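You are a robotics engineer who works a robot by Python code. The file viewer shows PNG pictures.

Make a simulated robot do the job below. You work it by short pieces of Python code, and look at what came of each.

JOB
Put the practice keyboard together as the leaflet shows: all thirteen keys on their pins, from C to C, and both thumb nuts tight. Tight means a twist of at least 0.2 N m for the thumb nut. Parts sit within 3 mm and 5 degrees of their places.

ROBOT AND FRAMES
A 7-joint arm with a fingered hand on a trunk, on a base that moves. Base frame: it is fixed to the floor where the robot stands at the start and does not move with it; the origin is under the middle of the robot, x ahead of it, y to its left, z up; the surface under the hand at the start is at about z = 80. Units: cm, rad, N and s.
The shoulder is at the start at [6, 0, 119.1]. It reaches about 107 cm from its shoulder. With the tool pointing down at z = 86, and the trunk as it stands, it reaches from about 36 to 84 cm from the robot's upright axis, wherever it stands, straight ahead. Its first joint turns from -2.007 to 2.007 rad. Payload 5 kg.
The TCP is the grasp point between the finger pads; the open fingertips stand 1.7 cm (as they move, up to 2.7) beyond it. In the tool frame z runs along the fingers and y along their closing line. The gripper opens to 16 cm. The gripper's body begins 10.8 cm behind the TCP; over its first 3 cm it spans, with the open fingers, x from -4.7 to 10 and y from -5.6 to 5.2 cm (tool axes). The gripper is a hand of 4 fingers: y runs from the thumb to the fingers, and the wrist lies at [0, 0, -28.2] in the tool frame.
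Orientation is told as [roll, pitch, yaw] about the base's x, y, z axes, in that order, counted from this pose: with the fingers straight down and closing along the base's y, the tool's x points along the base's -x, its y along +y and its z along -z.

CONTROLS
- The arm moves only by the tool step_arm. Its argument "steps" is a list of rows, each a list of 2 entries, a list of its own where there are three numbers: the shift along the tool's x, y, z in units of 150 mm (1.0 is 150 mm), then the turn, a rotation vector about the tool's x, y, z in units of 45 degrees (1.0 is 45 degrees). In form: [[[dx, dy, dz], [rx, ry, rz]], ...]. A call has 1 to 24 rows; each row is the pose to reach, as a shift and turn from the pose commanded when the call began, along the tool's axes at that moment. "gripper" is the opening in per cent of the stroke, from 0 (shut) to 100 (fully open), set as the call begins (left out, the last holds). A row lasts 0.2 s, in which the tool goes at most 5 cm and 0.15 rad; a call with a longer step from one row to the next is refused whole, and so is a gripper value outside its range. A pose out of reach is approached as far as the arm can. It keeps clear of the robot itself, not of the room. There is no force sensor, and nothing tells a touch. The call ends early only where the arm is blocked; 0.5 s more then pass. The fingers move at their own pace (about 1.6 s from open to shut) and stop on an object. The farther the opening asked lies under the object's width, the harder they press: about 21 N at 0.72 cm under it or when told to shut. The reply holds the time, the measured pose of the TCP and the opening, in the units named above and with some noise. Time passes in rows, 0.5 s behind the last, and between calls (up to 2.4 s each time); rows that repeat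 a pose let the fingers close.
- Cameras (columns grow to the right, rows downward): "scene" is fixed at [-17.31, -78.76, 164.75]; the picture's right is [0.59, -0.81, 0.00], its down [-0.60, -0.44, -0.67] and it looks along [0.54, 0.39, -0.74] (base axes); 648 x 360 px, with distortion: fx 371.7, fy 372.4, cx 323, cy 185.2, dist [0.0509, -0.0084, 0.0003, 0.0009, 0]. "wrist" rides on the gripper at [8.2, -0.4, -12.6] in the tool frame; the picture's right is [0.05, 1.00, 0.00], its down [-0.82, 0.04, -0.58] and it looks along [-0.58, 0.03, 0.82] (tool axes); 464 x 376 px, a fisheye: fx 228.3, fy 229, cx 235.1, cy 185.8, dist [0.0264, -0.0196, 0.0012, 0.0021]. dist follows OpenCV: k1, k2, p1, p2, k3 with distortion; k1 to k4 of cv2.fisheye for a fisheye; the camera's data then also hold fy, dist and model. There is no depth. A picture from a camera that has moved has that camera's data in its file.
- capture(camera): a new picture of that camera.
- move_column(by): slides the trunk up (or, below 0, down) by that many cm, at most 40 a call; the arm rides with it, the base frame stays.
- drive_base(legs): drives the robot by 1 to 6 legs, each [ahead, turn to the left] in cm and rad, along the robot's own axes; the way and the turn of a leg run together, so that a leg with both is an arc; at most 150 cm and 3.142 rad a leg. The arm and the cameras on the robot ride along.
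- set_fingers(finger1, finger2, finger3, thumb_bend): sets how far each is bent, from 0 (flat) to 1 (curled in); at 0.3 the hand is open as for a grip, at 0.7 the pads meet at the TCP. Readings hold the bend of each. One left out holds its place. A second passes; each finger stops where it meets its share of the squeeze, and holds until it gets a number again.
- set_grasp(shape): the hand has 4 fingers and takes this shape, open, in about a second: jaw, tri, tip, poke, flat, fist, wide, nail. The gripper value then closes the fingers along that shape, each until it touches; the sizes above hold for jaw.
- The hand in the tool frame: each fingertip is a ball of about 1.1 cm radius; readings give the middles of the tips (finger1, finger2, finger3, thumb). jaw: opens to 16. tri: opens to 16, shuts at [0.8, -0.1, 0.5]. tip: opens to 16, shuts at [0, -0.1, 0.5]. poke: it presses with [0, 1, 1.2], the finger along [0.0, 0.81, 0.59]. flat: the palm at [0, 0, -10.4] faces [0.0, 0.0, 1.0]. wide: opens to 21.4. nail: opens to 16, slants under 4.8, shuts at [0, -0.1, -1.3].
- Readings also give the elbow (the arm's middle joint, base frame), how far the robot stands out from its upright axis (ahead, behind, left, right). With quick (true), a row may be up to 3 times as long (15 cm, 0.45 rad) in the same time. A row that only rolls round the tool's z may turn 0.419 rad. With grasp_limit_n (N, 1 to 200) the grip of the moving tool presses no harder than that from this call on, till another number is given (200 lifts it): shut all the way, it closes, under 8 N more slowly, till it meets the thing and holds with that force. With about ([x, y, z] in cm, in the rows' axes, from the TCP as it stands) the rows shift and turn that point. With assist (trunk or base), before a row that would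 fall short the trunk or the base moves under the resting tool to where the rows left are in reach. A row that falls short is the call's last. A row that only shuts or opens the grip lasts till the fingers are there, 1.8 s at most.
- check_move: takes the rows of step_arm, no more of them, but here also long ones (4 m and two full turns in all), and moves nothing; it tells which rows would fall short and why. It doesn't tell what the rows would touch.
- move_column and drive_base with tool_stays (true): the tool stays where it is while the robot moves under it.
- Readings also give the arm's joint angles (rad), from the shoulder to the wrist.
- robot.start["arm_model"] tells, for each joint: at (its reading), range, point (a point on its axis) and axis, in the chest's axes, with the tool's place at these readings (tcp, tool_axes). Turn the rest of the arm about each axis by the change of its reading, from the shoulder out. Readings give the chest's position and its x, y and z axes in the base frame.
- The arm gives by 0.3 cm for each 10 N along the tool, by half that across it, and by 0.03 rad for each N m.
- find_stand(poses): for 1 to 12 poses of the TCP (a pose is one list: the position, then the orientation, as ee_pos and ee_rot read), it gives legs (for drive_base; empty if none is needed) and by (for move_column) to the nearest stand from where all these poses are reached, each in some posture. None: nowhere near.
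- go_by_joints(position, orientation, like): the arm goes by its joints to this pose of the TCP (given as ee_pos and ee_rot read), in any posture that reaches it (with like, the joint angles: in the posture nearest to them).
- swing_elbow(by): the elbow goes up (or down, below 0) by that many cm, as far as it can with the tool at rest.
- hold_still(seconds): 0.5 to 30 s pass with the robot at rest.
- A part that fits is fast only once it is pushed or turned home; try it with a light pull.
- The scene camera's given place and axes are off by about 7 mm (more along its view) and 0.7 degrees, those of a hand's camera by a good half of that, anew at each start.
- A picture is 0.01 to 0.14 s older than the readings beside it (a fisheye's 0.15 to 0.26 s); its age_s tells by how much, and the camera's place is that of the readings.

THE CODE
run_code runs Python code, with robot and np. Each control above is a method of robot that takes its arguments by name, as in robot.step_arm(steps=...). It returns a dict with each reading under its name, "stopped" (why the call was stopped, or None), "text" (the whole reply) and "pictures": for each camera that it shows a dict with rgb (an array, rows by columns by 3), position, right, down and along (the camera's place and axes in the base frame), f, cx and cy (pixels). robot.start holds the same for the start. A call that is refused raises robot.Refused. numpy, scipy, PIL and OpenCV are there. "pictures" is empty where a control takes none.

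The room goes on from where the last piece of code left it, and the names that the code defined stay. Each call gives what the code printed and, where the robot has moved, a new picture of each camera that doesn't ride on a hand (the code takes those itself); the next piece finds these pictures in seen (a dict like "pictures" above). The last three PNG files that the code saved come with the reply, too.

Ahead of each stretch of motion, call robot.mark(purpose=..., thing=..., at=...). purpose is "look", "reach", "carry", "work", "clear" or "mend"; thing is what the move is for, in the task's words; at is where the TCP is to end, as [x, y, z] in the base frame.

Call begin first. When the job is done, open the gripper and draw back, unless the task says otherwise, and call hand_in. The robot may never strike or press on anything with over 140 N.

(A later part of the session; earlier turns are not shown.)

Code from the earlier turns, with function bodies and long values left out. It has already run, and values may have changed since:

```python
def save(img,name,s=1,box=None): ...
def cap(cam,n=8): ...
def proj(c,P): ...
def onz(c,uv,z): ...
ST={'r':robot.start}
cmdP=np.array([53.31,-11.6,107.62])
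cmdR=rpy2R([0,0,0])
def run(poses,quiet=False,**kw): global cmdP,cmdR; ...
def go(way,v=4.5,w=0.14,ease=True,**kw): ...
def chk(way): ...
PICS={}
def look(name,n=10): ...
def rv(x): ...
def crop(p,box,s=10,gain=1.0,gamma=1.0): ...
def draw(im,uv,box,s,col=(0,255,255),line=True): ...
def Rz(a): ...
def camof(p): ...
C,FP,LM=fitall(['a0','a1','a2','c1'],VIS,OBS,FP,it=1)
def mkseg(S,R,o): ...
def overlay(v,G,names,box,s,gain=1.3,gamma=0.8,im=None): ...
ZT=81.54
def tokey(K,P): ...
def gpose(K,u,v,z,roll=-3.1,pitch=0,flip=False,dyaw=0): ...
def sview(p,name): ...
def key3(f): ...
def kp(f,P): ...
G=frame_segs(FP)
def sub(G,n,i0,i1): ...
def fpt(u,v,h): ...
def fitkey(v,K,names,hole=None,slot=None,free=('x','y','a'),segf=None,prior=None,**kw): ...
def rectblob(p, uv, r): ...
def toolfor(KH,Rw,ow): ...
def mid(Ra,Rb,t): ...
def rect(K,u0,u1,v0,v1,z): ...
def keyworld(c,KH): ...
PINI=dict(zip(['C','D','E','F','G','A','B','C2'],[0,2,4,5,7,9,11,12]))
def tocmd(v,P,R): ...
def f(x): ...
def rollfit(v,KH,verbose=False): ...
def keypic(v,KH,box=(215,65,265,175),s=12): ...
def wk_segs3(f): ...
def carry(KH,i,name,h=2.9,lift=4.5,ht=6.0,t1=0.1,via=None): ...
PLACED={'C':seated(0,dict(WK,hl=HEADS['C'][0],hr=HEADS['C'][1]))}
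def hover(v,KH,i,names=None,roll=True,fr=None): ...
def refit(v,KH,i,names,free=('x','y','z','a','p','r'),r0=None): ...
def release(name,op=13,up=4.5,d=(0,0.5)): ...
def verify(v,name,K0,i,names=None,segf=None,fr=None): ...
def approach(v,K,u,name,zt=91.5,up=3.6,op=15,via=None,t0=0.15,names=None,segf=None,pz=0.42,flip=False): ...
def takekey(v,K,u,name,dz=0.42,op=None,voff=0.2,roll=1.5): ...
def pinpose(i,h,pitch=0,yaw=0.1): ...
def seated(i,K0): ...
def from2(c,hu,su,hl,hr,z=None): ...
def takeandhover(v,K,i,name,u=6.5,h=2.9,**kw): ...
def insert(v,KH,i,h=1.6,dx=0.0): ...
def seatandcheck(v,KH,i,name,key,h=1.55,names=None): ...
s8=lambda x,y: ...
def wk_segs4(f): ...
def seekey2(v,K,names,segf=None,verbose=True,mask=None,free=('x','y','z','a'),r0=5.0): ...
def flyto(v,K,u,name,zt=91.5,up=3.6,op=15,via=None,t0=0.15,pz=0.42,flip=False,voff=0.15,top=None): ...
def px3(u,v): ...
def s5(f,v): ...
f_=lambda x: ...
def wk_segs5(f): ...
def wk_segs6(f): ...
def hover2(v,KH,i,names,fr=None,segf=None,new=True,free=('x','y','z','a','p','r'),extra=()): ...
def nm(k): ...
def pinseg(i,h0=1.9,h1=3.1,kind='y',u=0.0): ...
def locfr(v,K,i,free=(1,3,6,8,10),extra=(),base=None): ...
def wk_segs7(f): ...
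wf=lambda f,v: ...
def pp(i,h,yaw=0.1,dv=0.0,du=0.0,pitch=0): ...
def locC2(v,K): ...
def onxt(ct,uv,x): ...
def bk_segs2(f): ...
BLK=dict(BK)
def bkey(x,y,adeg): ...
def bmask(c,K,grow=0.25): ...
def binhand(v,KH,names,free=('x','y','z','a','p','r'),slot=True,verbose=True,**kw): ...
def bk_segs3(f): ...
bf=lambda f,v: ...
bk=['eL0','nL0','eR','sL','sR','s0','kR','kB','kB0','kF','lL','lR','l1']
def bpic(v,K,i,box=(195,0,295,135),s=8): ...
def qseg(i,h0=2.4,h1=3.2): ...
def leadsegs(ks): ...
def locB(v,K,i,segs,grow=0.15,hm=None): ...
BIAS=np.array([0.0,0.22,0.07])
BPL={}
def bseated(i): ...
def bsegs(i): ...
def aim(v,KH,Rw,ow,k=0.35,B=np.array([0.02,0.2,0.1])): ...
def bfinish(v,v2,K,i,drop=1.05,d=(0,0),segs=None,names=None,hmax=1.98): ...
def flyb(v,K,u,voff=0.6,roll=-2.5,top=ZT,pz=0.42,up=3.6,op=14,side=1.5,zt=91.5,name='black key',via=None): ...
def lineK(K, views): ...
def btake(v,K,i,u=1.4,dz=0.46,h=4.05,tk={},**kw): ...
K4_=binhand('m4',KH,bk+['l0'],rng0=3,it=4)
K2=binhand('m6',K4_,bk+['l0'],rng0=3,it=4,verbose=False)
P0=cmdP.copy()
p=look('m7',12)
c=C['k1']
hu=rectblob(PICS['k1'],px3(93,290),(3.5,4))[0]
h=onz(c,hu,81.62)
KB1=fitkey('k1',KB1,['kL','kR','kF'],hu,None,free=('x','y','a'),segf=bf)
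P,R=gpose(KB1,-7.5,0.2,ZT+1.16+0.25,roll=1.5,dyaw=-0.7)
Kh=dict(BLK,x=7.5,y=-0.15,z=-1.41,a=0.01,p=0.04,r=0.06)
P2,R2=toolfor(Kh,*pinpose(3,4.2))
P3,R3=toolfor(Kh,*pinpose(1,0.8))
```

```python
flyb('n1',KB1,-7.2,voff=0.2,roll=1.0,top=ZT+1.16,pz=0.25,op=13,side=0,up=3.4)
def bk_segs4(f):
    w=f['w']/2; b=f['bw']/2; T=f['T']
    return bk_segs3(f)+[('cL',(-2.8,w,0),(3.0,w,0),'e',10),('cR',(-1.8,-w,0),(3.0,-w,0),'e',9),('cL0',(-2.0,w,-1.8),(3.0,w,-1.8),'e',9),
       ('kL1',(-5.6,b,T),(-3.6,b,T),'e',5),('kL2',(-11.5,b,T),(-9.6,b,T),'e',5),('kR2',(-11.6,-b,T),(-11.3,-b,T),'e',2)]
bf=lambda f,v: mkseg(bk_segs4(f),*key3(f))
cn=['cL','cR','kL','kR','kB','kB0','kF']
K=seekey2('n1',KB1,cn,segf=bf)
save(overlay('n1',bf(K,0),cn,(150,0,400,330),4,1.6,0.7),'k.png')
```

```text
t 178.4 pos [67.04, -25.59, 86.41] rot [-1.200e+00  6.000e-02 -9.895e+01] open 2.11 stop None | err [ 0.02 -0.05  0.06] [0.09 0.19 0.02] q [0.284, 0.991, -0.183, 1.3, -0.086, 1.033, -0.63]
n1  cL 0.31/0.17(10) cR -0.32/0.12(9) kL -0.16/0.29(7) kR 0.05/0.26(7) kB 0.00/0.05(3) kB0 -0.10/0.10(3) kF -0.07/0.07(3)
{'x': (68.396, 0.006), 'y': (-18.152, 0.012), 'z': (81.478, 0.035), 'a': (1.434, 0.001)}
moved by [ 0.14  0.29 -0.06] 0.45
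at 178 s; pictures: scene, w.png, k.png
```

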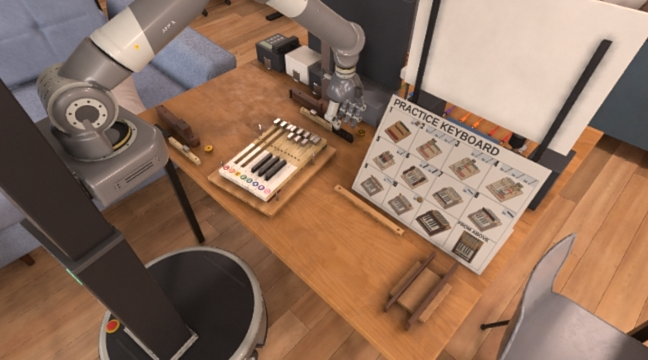

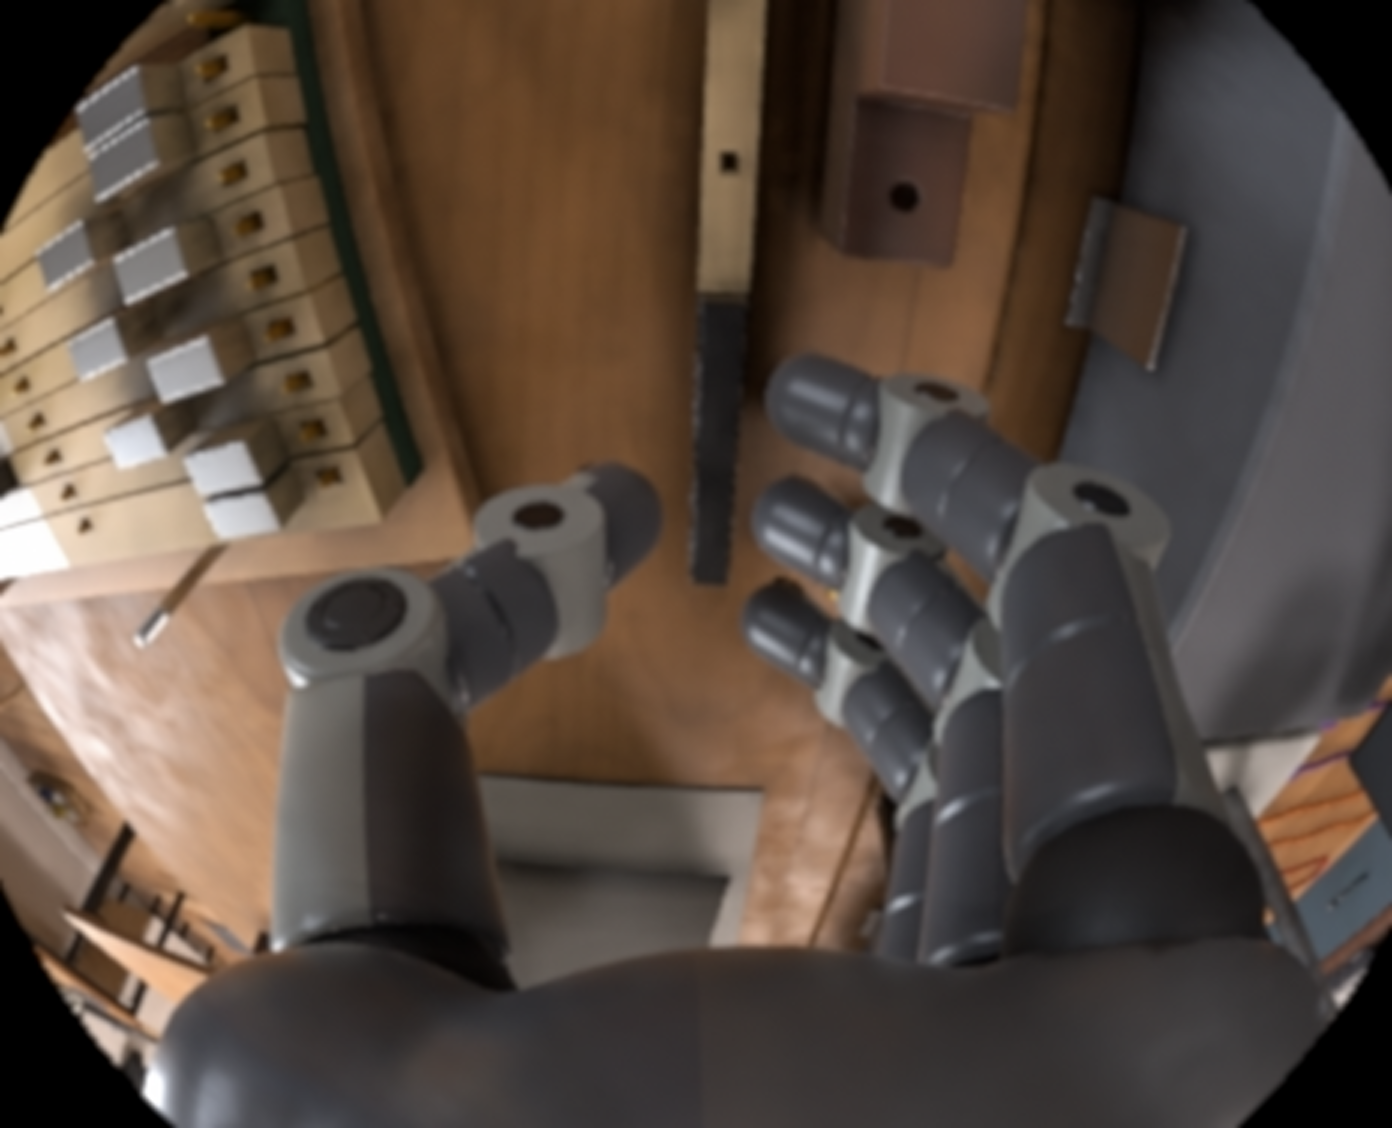

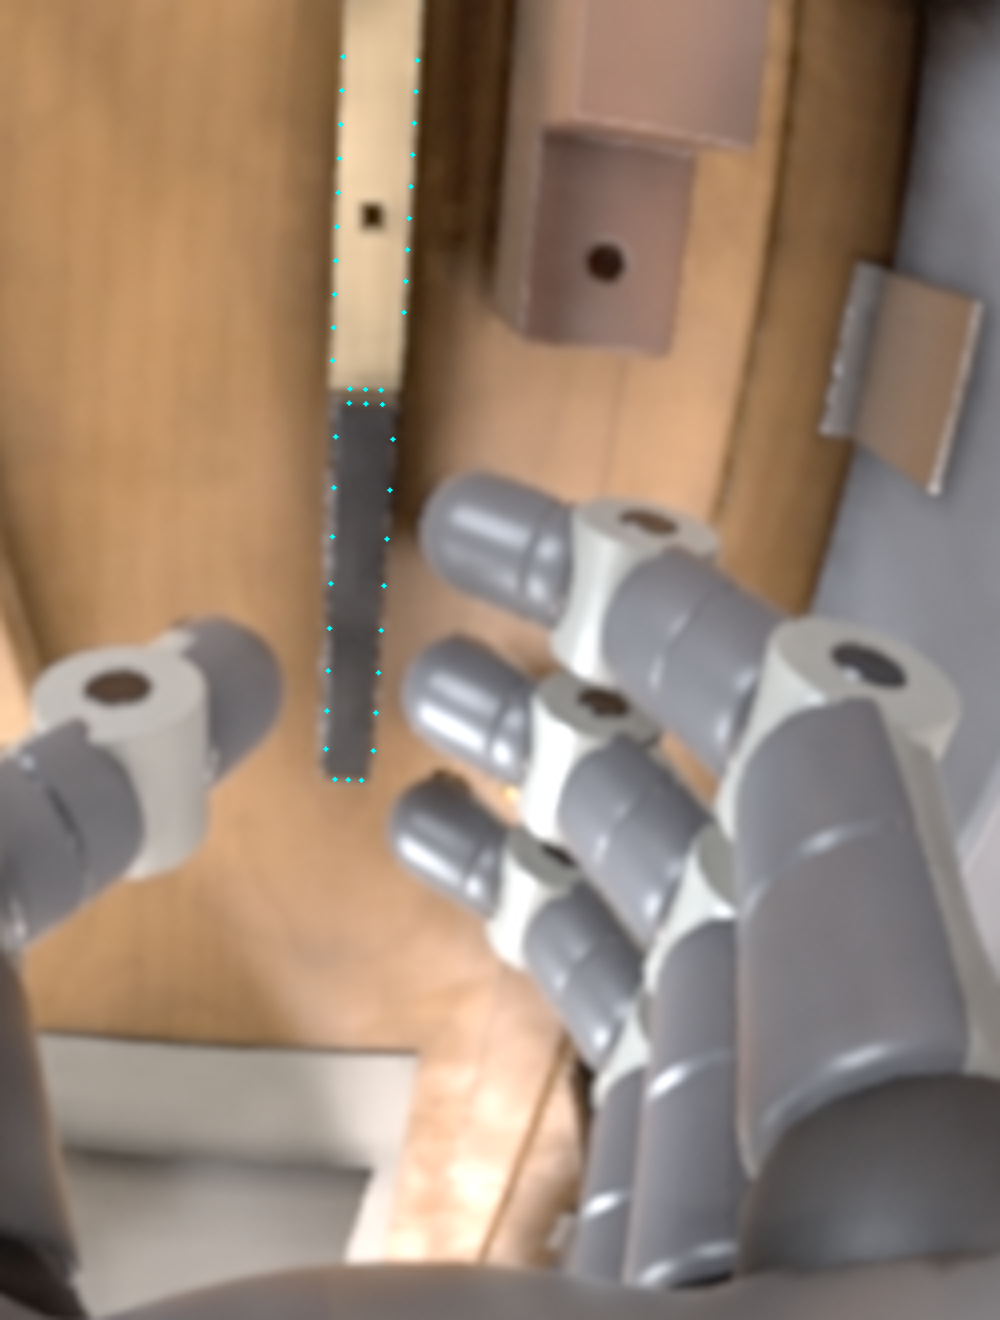

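```python
K['w']=1.34; K['z']=81.54
KH=takekey('n1',K,-7.25,'black key',dz=1.5,roll=1.5,voff=0.2)
p=look('n2',10); KH['y']=-0.12; KH['r']=np.radians(2.5)
cn=['cL','cR','kL1','kL2','kB','kB0','kF']
KH=binhand('n2',KH,cn,rng0=3.5,it=4)
save(overlay('n2h',bf(KH,0),cn+['kR'],(170,0,330,260),5,1.6,0.7),'k.png')
```

```text
t 180.8 pos [67.23, -25.19, 83.13] rot [-1.090e+00  6.000e-02 -9.855e+01] open 0.86 stop None | err [0.02 0.02 0.07] [ 0.08 -0.22 -0.01] q [0.284, 1.049, -0.173, 1.283, -0.068, 0.986, -0.616]
[0.69, 0.68, 0.68, 0.67] [[3.02, 1.31, 0.56], [-0.04, 1.42, 0.59], [-2.96, 1.39, 0.6], [0.02, -1.71, 0.46]]
n2h  cL -0.08/0.14(10) cR 0.07/0.09(9) kL1 0.21/0.47(5) kL2 -0.04/0.05(5) kB 0.13/0.09(3) kB0 -0.16/0.11(3) kF 0.02/0.05(3)
{'x': (7.184, 0.011), 'y': (-0.029, 0.004), 'z': (-1.578, 0.047), 'a': (0.005, 0.002), 'p': (0.003, 0.004), 'r': (0.024, 0.014)}
in hand {'x': 7.184, 'y': -0.029, 'z': -1.578} [1.35 0.16 0.3 ]
at 181 s; pictures: scene, k.png
```

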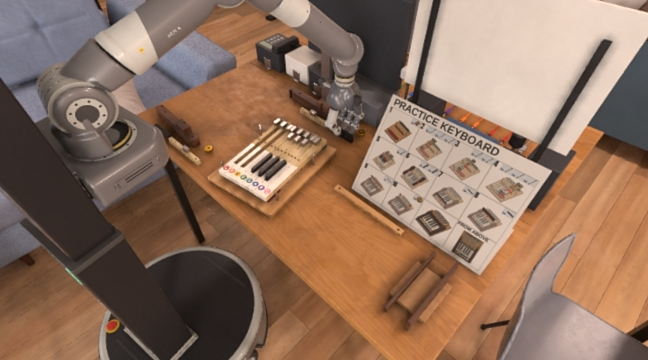

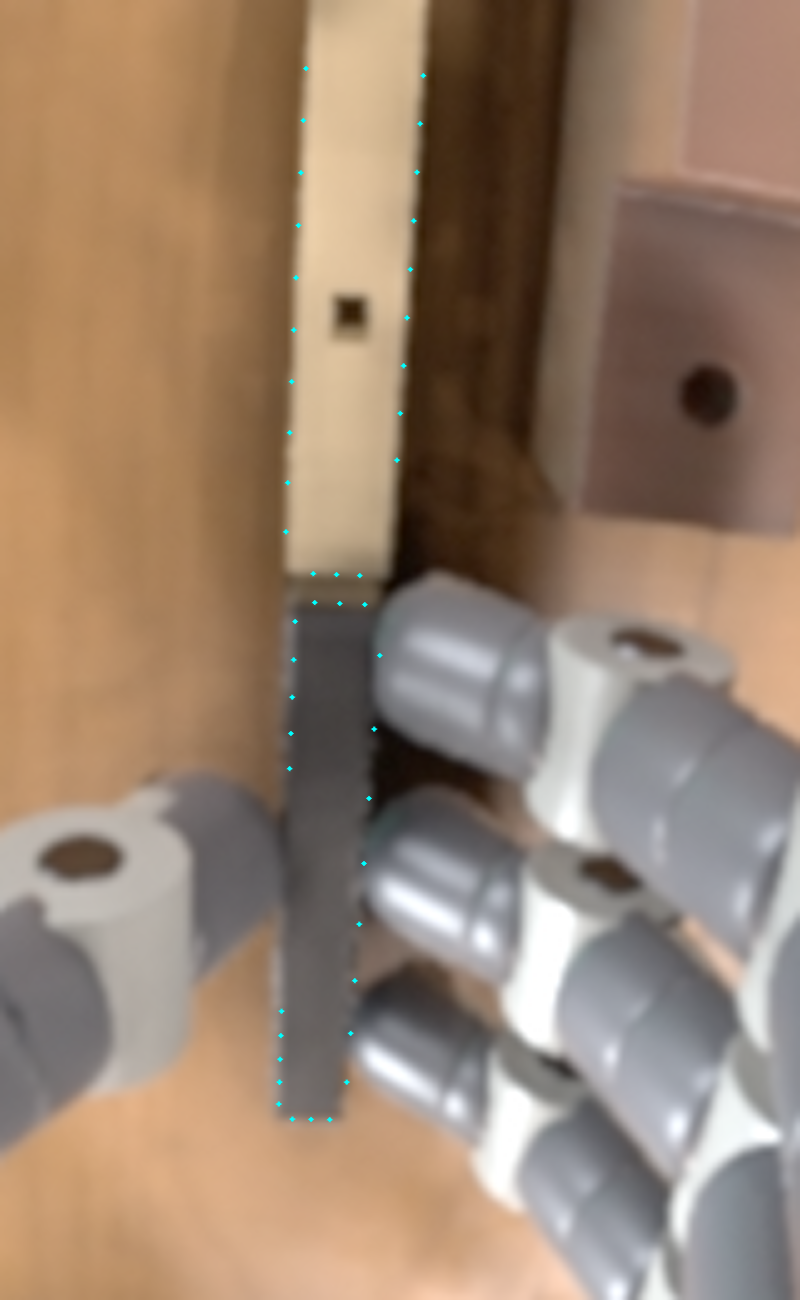

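```python
Kh=dict(KH,p=0.04); P2,R2=toolfor(Kh,*pinpose(3,4.3))
robot.mark(purpose='carry',thing='black key',at=list(map(float,P2-[0,0,3.2])))
R1=cmdR@rv([0,np.radians(2.3),0]); print((R1@[20,0,0])[2])
go([(cmdP+[0,0,1.0],R1),(cmdP+[-0.4,0,5.5],R1)],v=[1.0,2.2])
p=look('n3',10); KH=binhand('n3',Kh,cn,rng0=4.5,it=5)
save(overlay('n3h',bf(KH,0),cn+['kR'],(170,0,330,260),5,1.6,0.7),'k.png')
```

```text
0.7824105412910265
t 182.3 pos [66.81, -25.34, 88.6] rot [ -1.43   2.01 -98.61] open 0.77 stop None | err [-0.   -0.13  0.04] [-0.21  0.17 -0.01] q [0.307, 0.956, -0.162, 1.302, -0.094, 1.091, -0.672]
n3h  cL 0.28/0.12(10) cR -0.23/0.08(9) kL1 0.13/0.20(5) kL2 -0.11/0.44(5) kB -0.59/0.02(2) kB0 -0.01/0.19(3) kF -0.01/0.12(3)
{'x': (7.198, 0.031), 'y': (-0.016, 0.006), 'z': (-1.394, 0.106), 'a': (0.004, 0.003), 'p': (0.002, 0.008), 'r': (-0.037, 0.017)}
in hand {'x': 7.198, 'y': -0.016, 'z': -1.394} [-2.11  0.09  0.22]
at 182 s; pictures: scene, k.png
```

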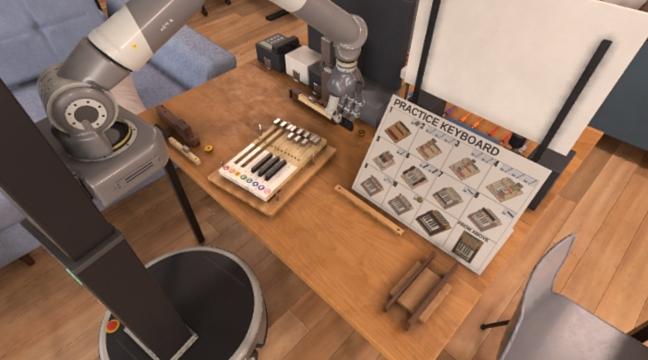

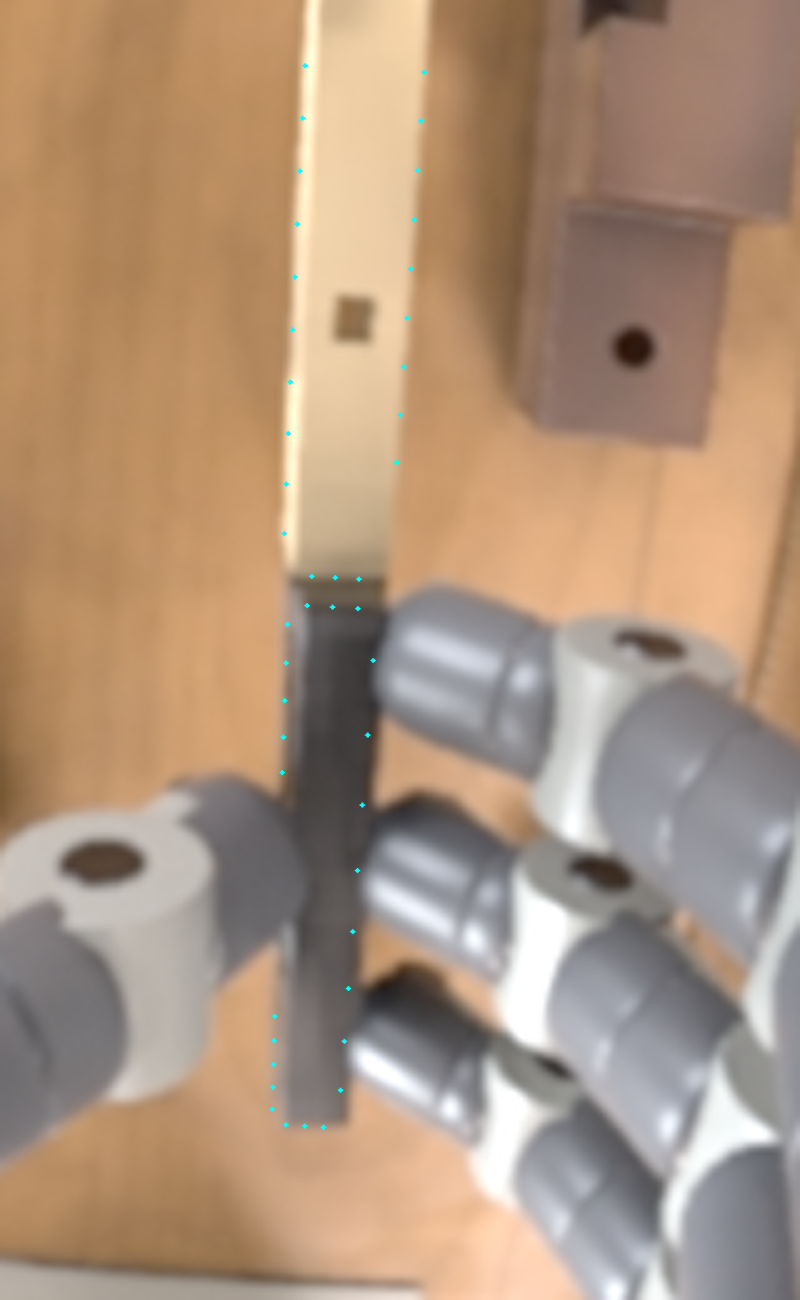

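```python
def bk_segs5(f):
    w=f['w']/2; b=f['bw']/2; T=f['T']
    return bk_segs4(f)+[('kL20',(-11.5,w,-1.8),(-9.8,w,-1.8),'e',5),('kR1',(-3.9,-b,T),(-3.5,-b,T),'e',2),('kR3',(-6.2,-b,T),(-5.4,-b,T),'e',3),
       ('hl',(-.12,.205,0),(.12,.205,0),'e',3),('hr',(-.12,-.205,0),(.12,-.205,0),'e',3),('h0',(-.25,-.08,0),(-.25,.08,0),'e',2),('h1',(.25,-.08,0),(.25,.08,0),'e',2),('cLi',(-2.0,w,0),(3.0,w,0),'-',9),('cLo',(-2.0,w,-1.8),(3.0,w,-1.8),'+',9)]
bf=lambda f,v: mkseg(bk_segs5(f),*key3(f))
Kt=dict(KH,r=np.radians(6.5),y=-0.12,z=-1.6,p=0.02,w=1.31)
def cpic(v,K,box=(210,0,275,240),s=6):
    box=np.array(box); hv=v+'h'; im=crop(PICS[v],box,s,1.3,0.75); im2=im.copy(); w=K['w']/2
    draw(im,proj(C[hv],rect(K,-.25,.25,-.2,.2,0)),box,s)
    for vv,z,col in ((w,0,(0,255,255)),(-w,0,(0,255,255)),(w,-1.8,(255,0,255))): draw(im,proj(C[hv],kp(K,[[u,vv,z] for u in np.linspace(-12.3,4,20)])),box,s,col)
    b=K['bw']/2; draw(im,proj(C[hv],kp(K,[[u,b,K['T']] for u in np.linspace(K['uf'],K['uk'],10)]+[[u,-b,K['T']] for u in np.linspace(K['uk'],K['uf'],10)]+[[K['uf'],b,K['T']]])),box,s,(255,255,0))
    return np.hstack([im,im2])
cn2=['cLi','cLo','cR','kB','kB0','kF','kR2','kR3','h0','h1']
Kt=binhand('n3',Kt,cn2,rng0=1.8,it=4)
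save(cpic('n3',Kt),'k.png')
ps=cap('scene',12); cs=sview(ps,'S11'); c=camof(PICS['n3']); Rw,ow=keyworld(c,Kt)
box=np.array((280,80,365,145)); im=crop(ps,box,14,1.4,0.8); im2=im.copy()
for pts in ([[12.82,.64,0],[12.82,-.64,0],[-3.35,-.64,0],[-3.35,.64,0],[12.82,.64,0],[12.82,.64,-1.8],[-12.3,.64,-1.8],[-12.3,-.64,-1.8]],[[5.4,.58,1.78],[7.72,.58,1.78],[7.72,-.58,1.78],[5.4,-.58,1.78],[5.4,.58,1.78]]): draw(im,proj(cs,np.array(pts)@Rw.T+ow),box,14)
save(np.vstack([im,im2]),'s.png')
```

```text
n3h  cLi -0.61/0.21(9) cLo -0.00/0.16(9) cR 0.22/0.15(9) kB 0.27/0.17(3) kB0 -0.03/0.06(3) kF 0.02/0.06(3) kR2 -0.05/0.10(2) kR3 0.43/0.16(2) h0 0.41/0.04(2) h1 -0.70/0.01(2)
{'x': (7.095, 0.017), 'y': (-0.095, 0.007), 'z': (-1.833, 0.066), 'a': (-0.001, 0.002), 'p': (0.033, 0.005), 'r': (0.092, 0.006)}
in hand {'x': 7.095, 'y': -0.095, 'z': -1.833} [ 5.28  1.91 -0.04]
at 182 s; pictures: k.png, s.png
```

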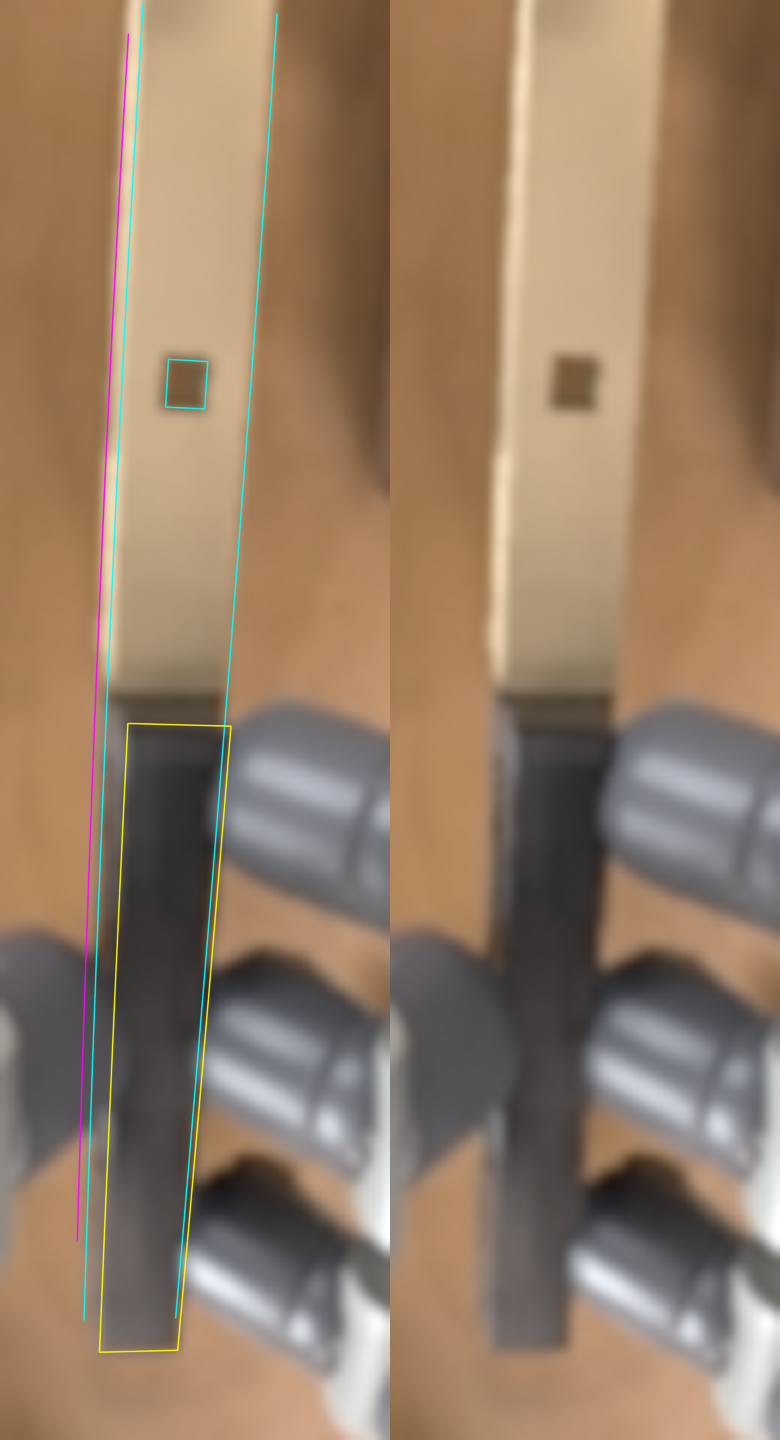

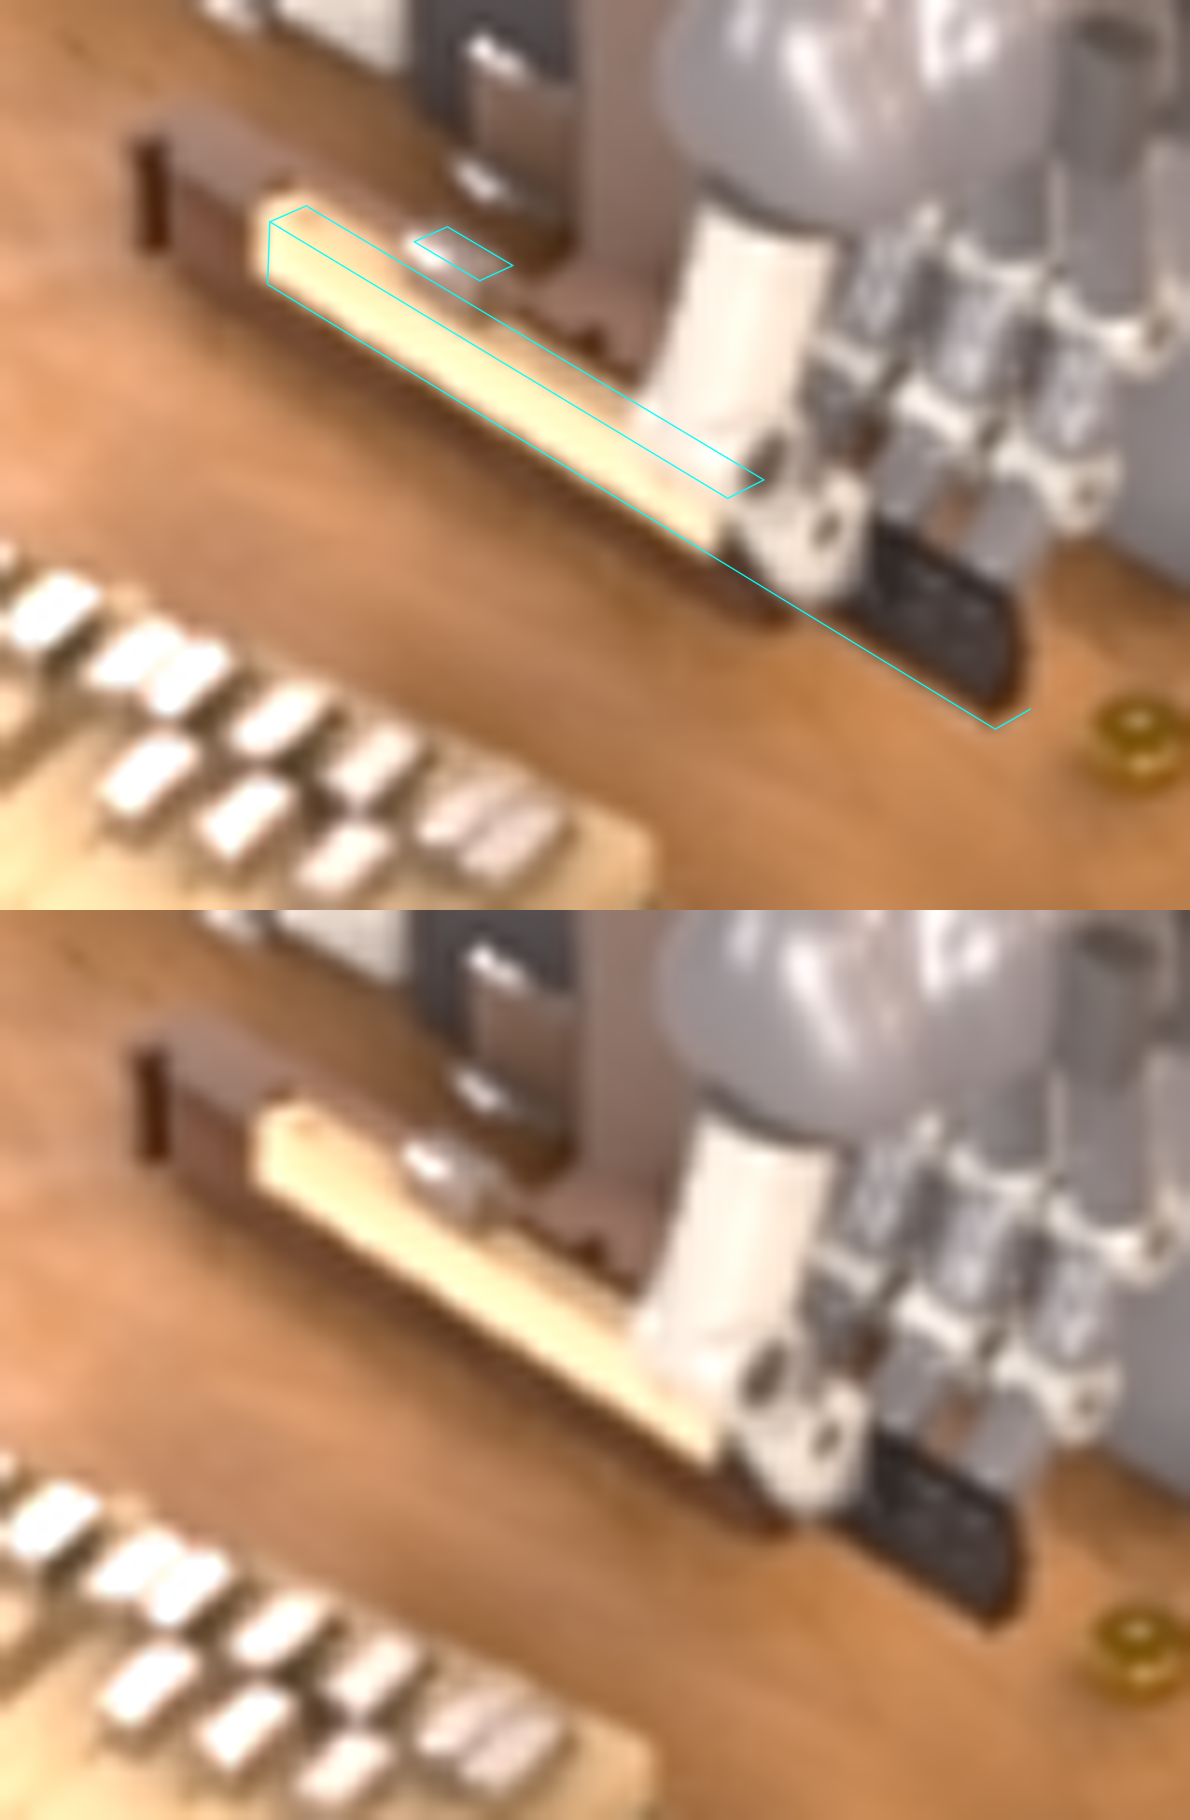

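```python
KH=dict(Kt); KH['z']=-1.75; KH['x']=7.11; KH['a']=0.002
P,R=toolfor(KH,*pinpose(3,4.3)); P=P-BIAS; zt=P[2]+1.7
d=P-cmdP; d[2]=0; d/=np.linalg.norm(d)
way=[(np.r_[(cmdP+3*d)[:2],zt],mid(cmdR,R,0.1)),(np.r_[(P-0.6*d)[:2],zt],mid(cmdR,R,0.98)),(P+[0,0,0.8],R),(P,R)]
go(way,v=[3,3.5,1.6,1.0],w=0.12)
p=look('n4',14); save(p['rgb'],'w.png',3)
K4_=binhand('n4',KH,cn2,rng0=2.5,it=4); save(cpic('n4',K4_),'k.png')
```

```text
t 185.5 pos [38.08, -11.85, 90.15] rot [   5.33    1.66 -179.22] open 0.74 stop None | err [ 0.02 -0.05  0.01] [-0.06  0.25  0.  ] q [-0.274, 0.405, -0.597, 2.487, 0.426, 0.346, 0.703]
n4h  cLi - cLo 0.00/0.14(9) cR 0.01/0.24(8) kB 0.07/0.11(3) kB0 -0.22/0.16(3) kF 0.02/0.01(3) kR2 0.06/0.02(2) kR3 0.05/0.20(3) h0 0.46/0.01(2) h1 -0.30/0.01(2)
{'x': (7.116, 0.011), 'y': (-0.067, 0.006), 'z': (-1.79, 0.049), 'a': (0.002, 0.002), 'p': (0.03, 0.004), 'r': (0.064, 0.006)}
in hand {'x': 7.116, 'y': -0.067, 'z': -1.79} [3.69 1.74 0.13]
at 186 s; pictures: scene, w.png, k.png
```

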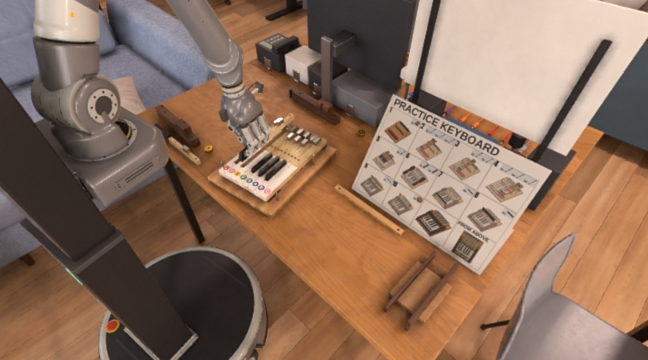

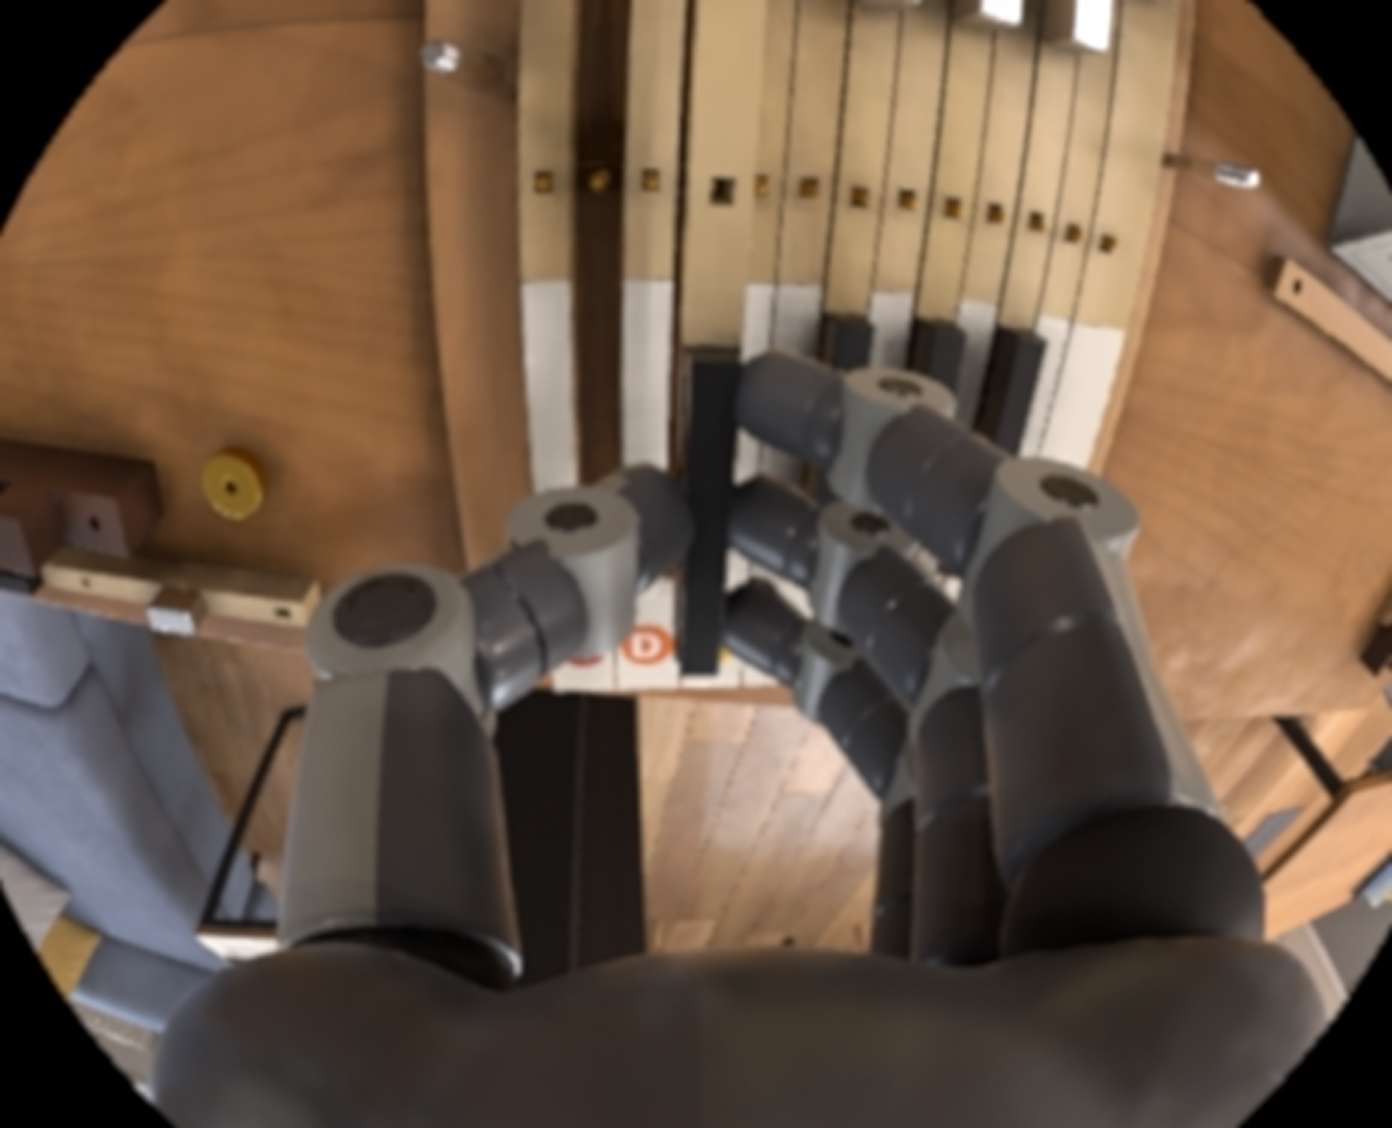

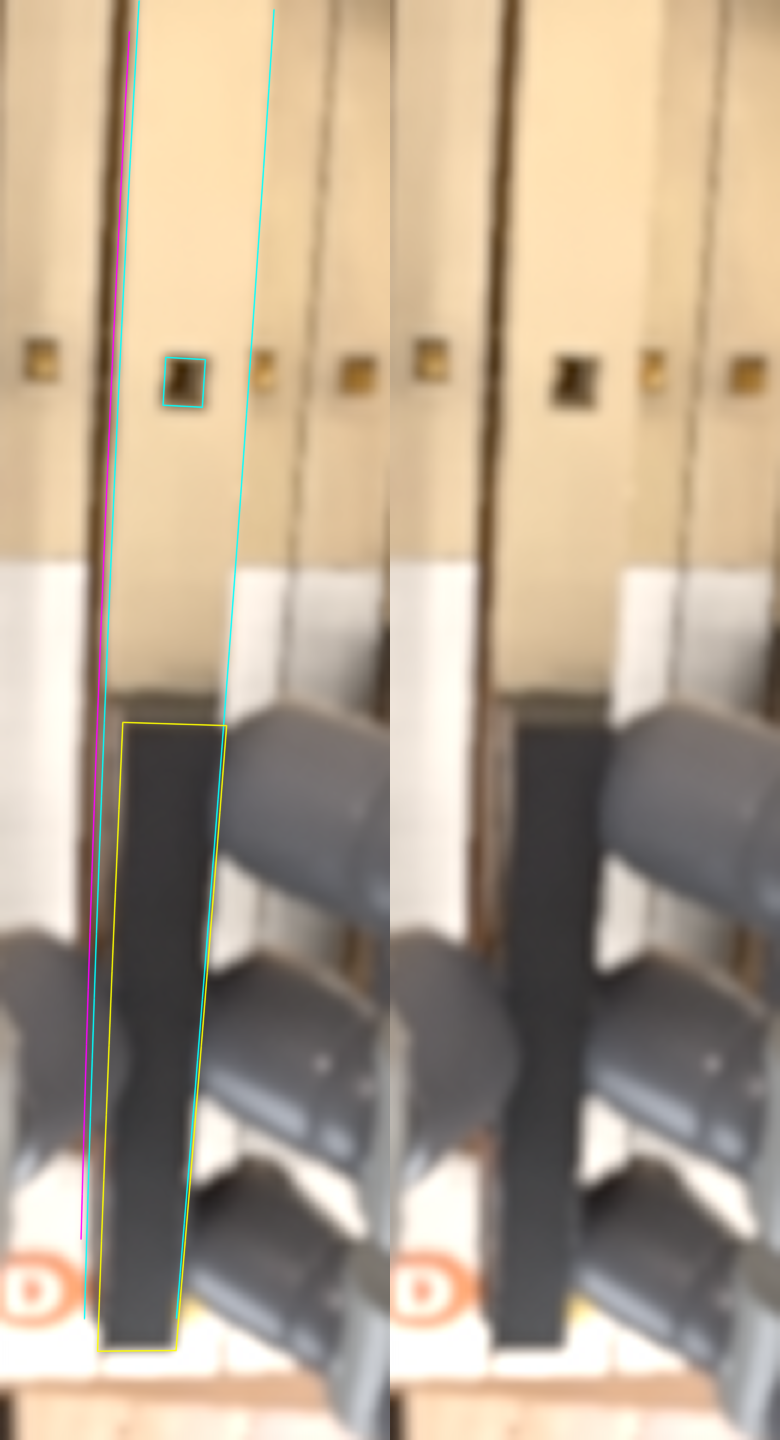

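```python
K4_['bw']=1.0; cn3=['cLo','cR','kB','kB0','kF','kR2','kR3','kL1','kL2','h0','h1','hl','hr']
K4_=binhand('n4',K4_,cn3,rng0=1.5,it=3)
def csegs(i):
    S=[sub(G,'bL',6,17),sub(G,'bR',12,17),sub(G,'sR',0,6)]
    for k in PLACED:
        Gk=wf(PLACED[k],0); S+=[(k+'w',)+Gk['wB']]
        if k in ('C','D','E'): S+=[(k+'F',)+Gk['F']]
    for k in (('C','D') if i==3 else ('C',)):
        Gk=wf(dict(PLACED[k],wl=0.65,wr=-0.65),0); S+=[(k+'l',)+Gk['wL'],(k+'t',)+tuple(a[:7] for a in Gk['tL'][:2])+('e',)]
    # the gaps between seated keys
    for j in range(12):
        if (j in PINI.values() or j in BPL) and (j+1 in PINI.values() or j+1 in BPL):
            vv=FP['v0']-(j+0.5)*FP['pitch']; S+=[('g%d'%j,np.array([fpt(u,vv,2.89) for u in (-2,-1,1,2,3)]),np.tile(Rz(FP['a'])[:,0],(5,1)),'r')]
    return S
a,b=locB('n4',K4_,3,csegs(3))
c=C['n4']; p=PICS['n4']; box=np.array((130,0,430,250)); im=crop(p,box,6,1.2,0.8)
for n,P,T,k in csegs(3): draw(im,proj(c,P),box,6,line=False)
draw(im,proj(c,[fpt(0,FP['v0']-j*FP['pitch'],3.4) for j in range(13)]),box,6,(255,0,0),line=False)
save(im,'k.png')
def tailpic(v,K,name='s.png',box=(235,105,315,165)):
    ps=cap('scene',14); cs=sview(ps,'S12'); Rw,ow=keyworld(C[v],K)
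    box=np.array(box); im=crop(ps,box,14,1.1,0.9); im2=im.copy()
    for pts in ([[-3.35,.64,0],[12.82,.64,0],[12.82,-.64,0],[-3.35,-.64,0]],[[12.82,-.64,0],[12.82,-.64,-1.8],[-12.3,-.64,-1.8],[-12.3,.64,-1.8]],[[5.4,.58,1.78],[7.72,.58,1.78],[7.72,-.58,1.78],[5.4,-.58,1.78],[5.4,.58,1.78]]): draw(im,proj(cs,np.array(pts)@Rw.T+ow),box,14)
    for k in ('E','F','G','A'): draw(im,proj(cs,rect(PLACED[k],8.39,10.72,-.58,.58,1.78)),box,14,(255,0,0))
    save(np.vstack([im,im2]),name)
tailpic('n4',K4_)
```

```text
n4h  cLo 0.01/0.14(9) cR 0.06/0.22(8) kB 0.07/0.10(3) kB0 -0.22/0.17(3) kF 0.03/0.02(3) kR2 0.12/0.03(2) kR3 -0.04/0.21(3) kL1 0.24/0.42(4) kL2 -0.26/0.52(3) h0 0.46/0.01(2) h1 -0.30/0.02(2) hl -0.09/0.35(3) hr -0.20/0.11(3)
{'x': (7.116, 0.011), 'y': (-0.073, 0.005), 'z': (-1.793, 0.047), 'a': (0.004, 0.002), 'p': (0.03, 0.004), 'r': (0.066, 0.005)}
in hand {'x': 7.116, 'y': -0.073, 'z': -1.793} [3.8  1.74 0.25]
 bL -0.42/0.17(11) bR 0.82/0.06(5) sR 0.02/0.73(4) Cw 0.13/0.18(3) CF 0.50/0.25(4) Dw 0.30/0.05(3) DF -0.03/0.48(4) Ew 0.13/0.00(1) EF -0.11/0.09(4) Fw -0.20/0.12(3) Gw -0.22/0.36(3) Aw -0.59/0.20(3) Bw 1.03/0.03(2) C2w - Cl 0.16/0.14(6) Ct -0.02/0.07(7) Dl 0.54/0.09(5) Dt 0.32/0.15(7) g4 -0.06/0.08(5) g5 -0.03/0.09(5) g6 -0.03/0.11(5) g7 -0.07/0.07(5) g8 -0.05/0.06(5) g9 -0.07/0.09(5) g10 -0.22/0.07(5) g11 -0.05/0.08(5)
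n4 true-cmd [ 0.019  0.241 -0.12 ] [ 0.31  0.25 -0.27] true-read [-0.005  0.267 -0.088] [ 0.36 -0.   -0.27] sd [0.015 0.018 0.015] [0.12 0.09 0.07]
hole-pin [ 0.016 -0.032  4.034] slot-pin [ 0.016 -0.037  4.015] rpy [-1.17  0.09 -0.02]
at 186 s; pictures: k.png, s.png
```

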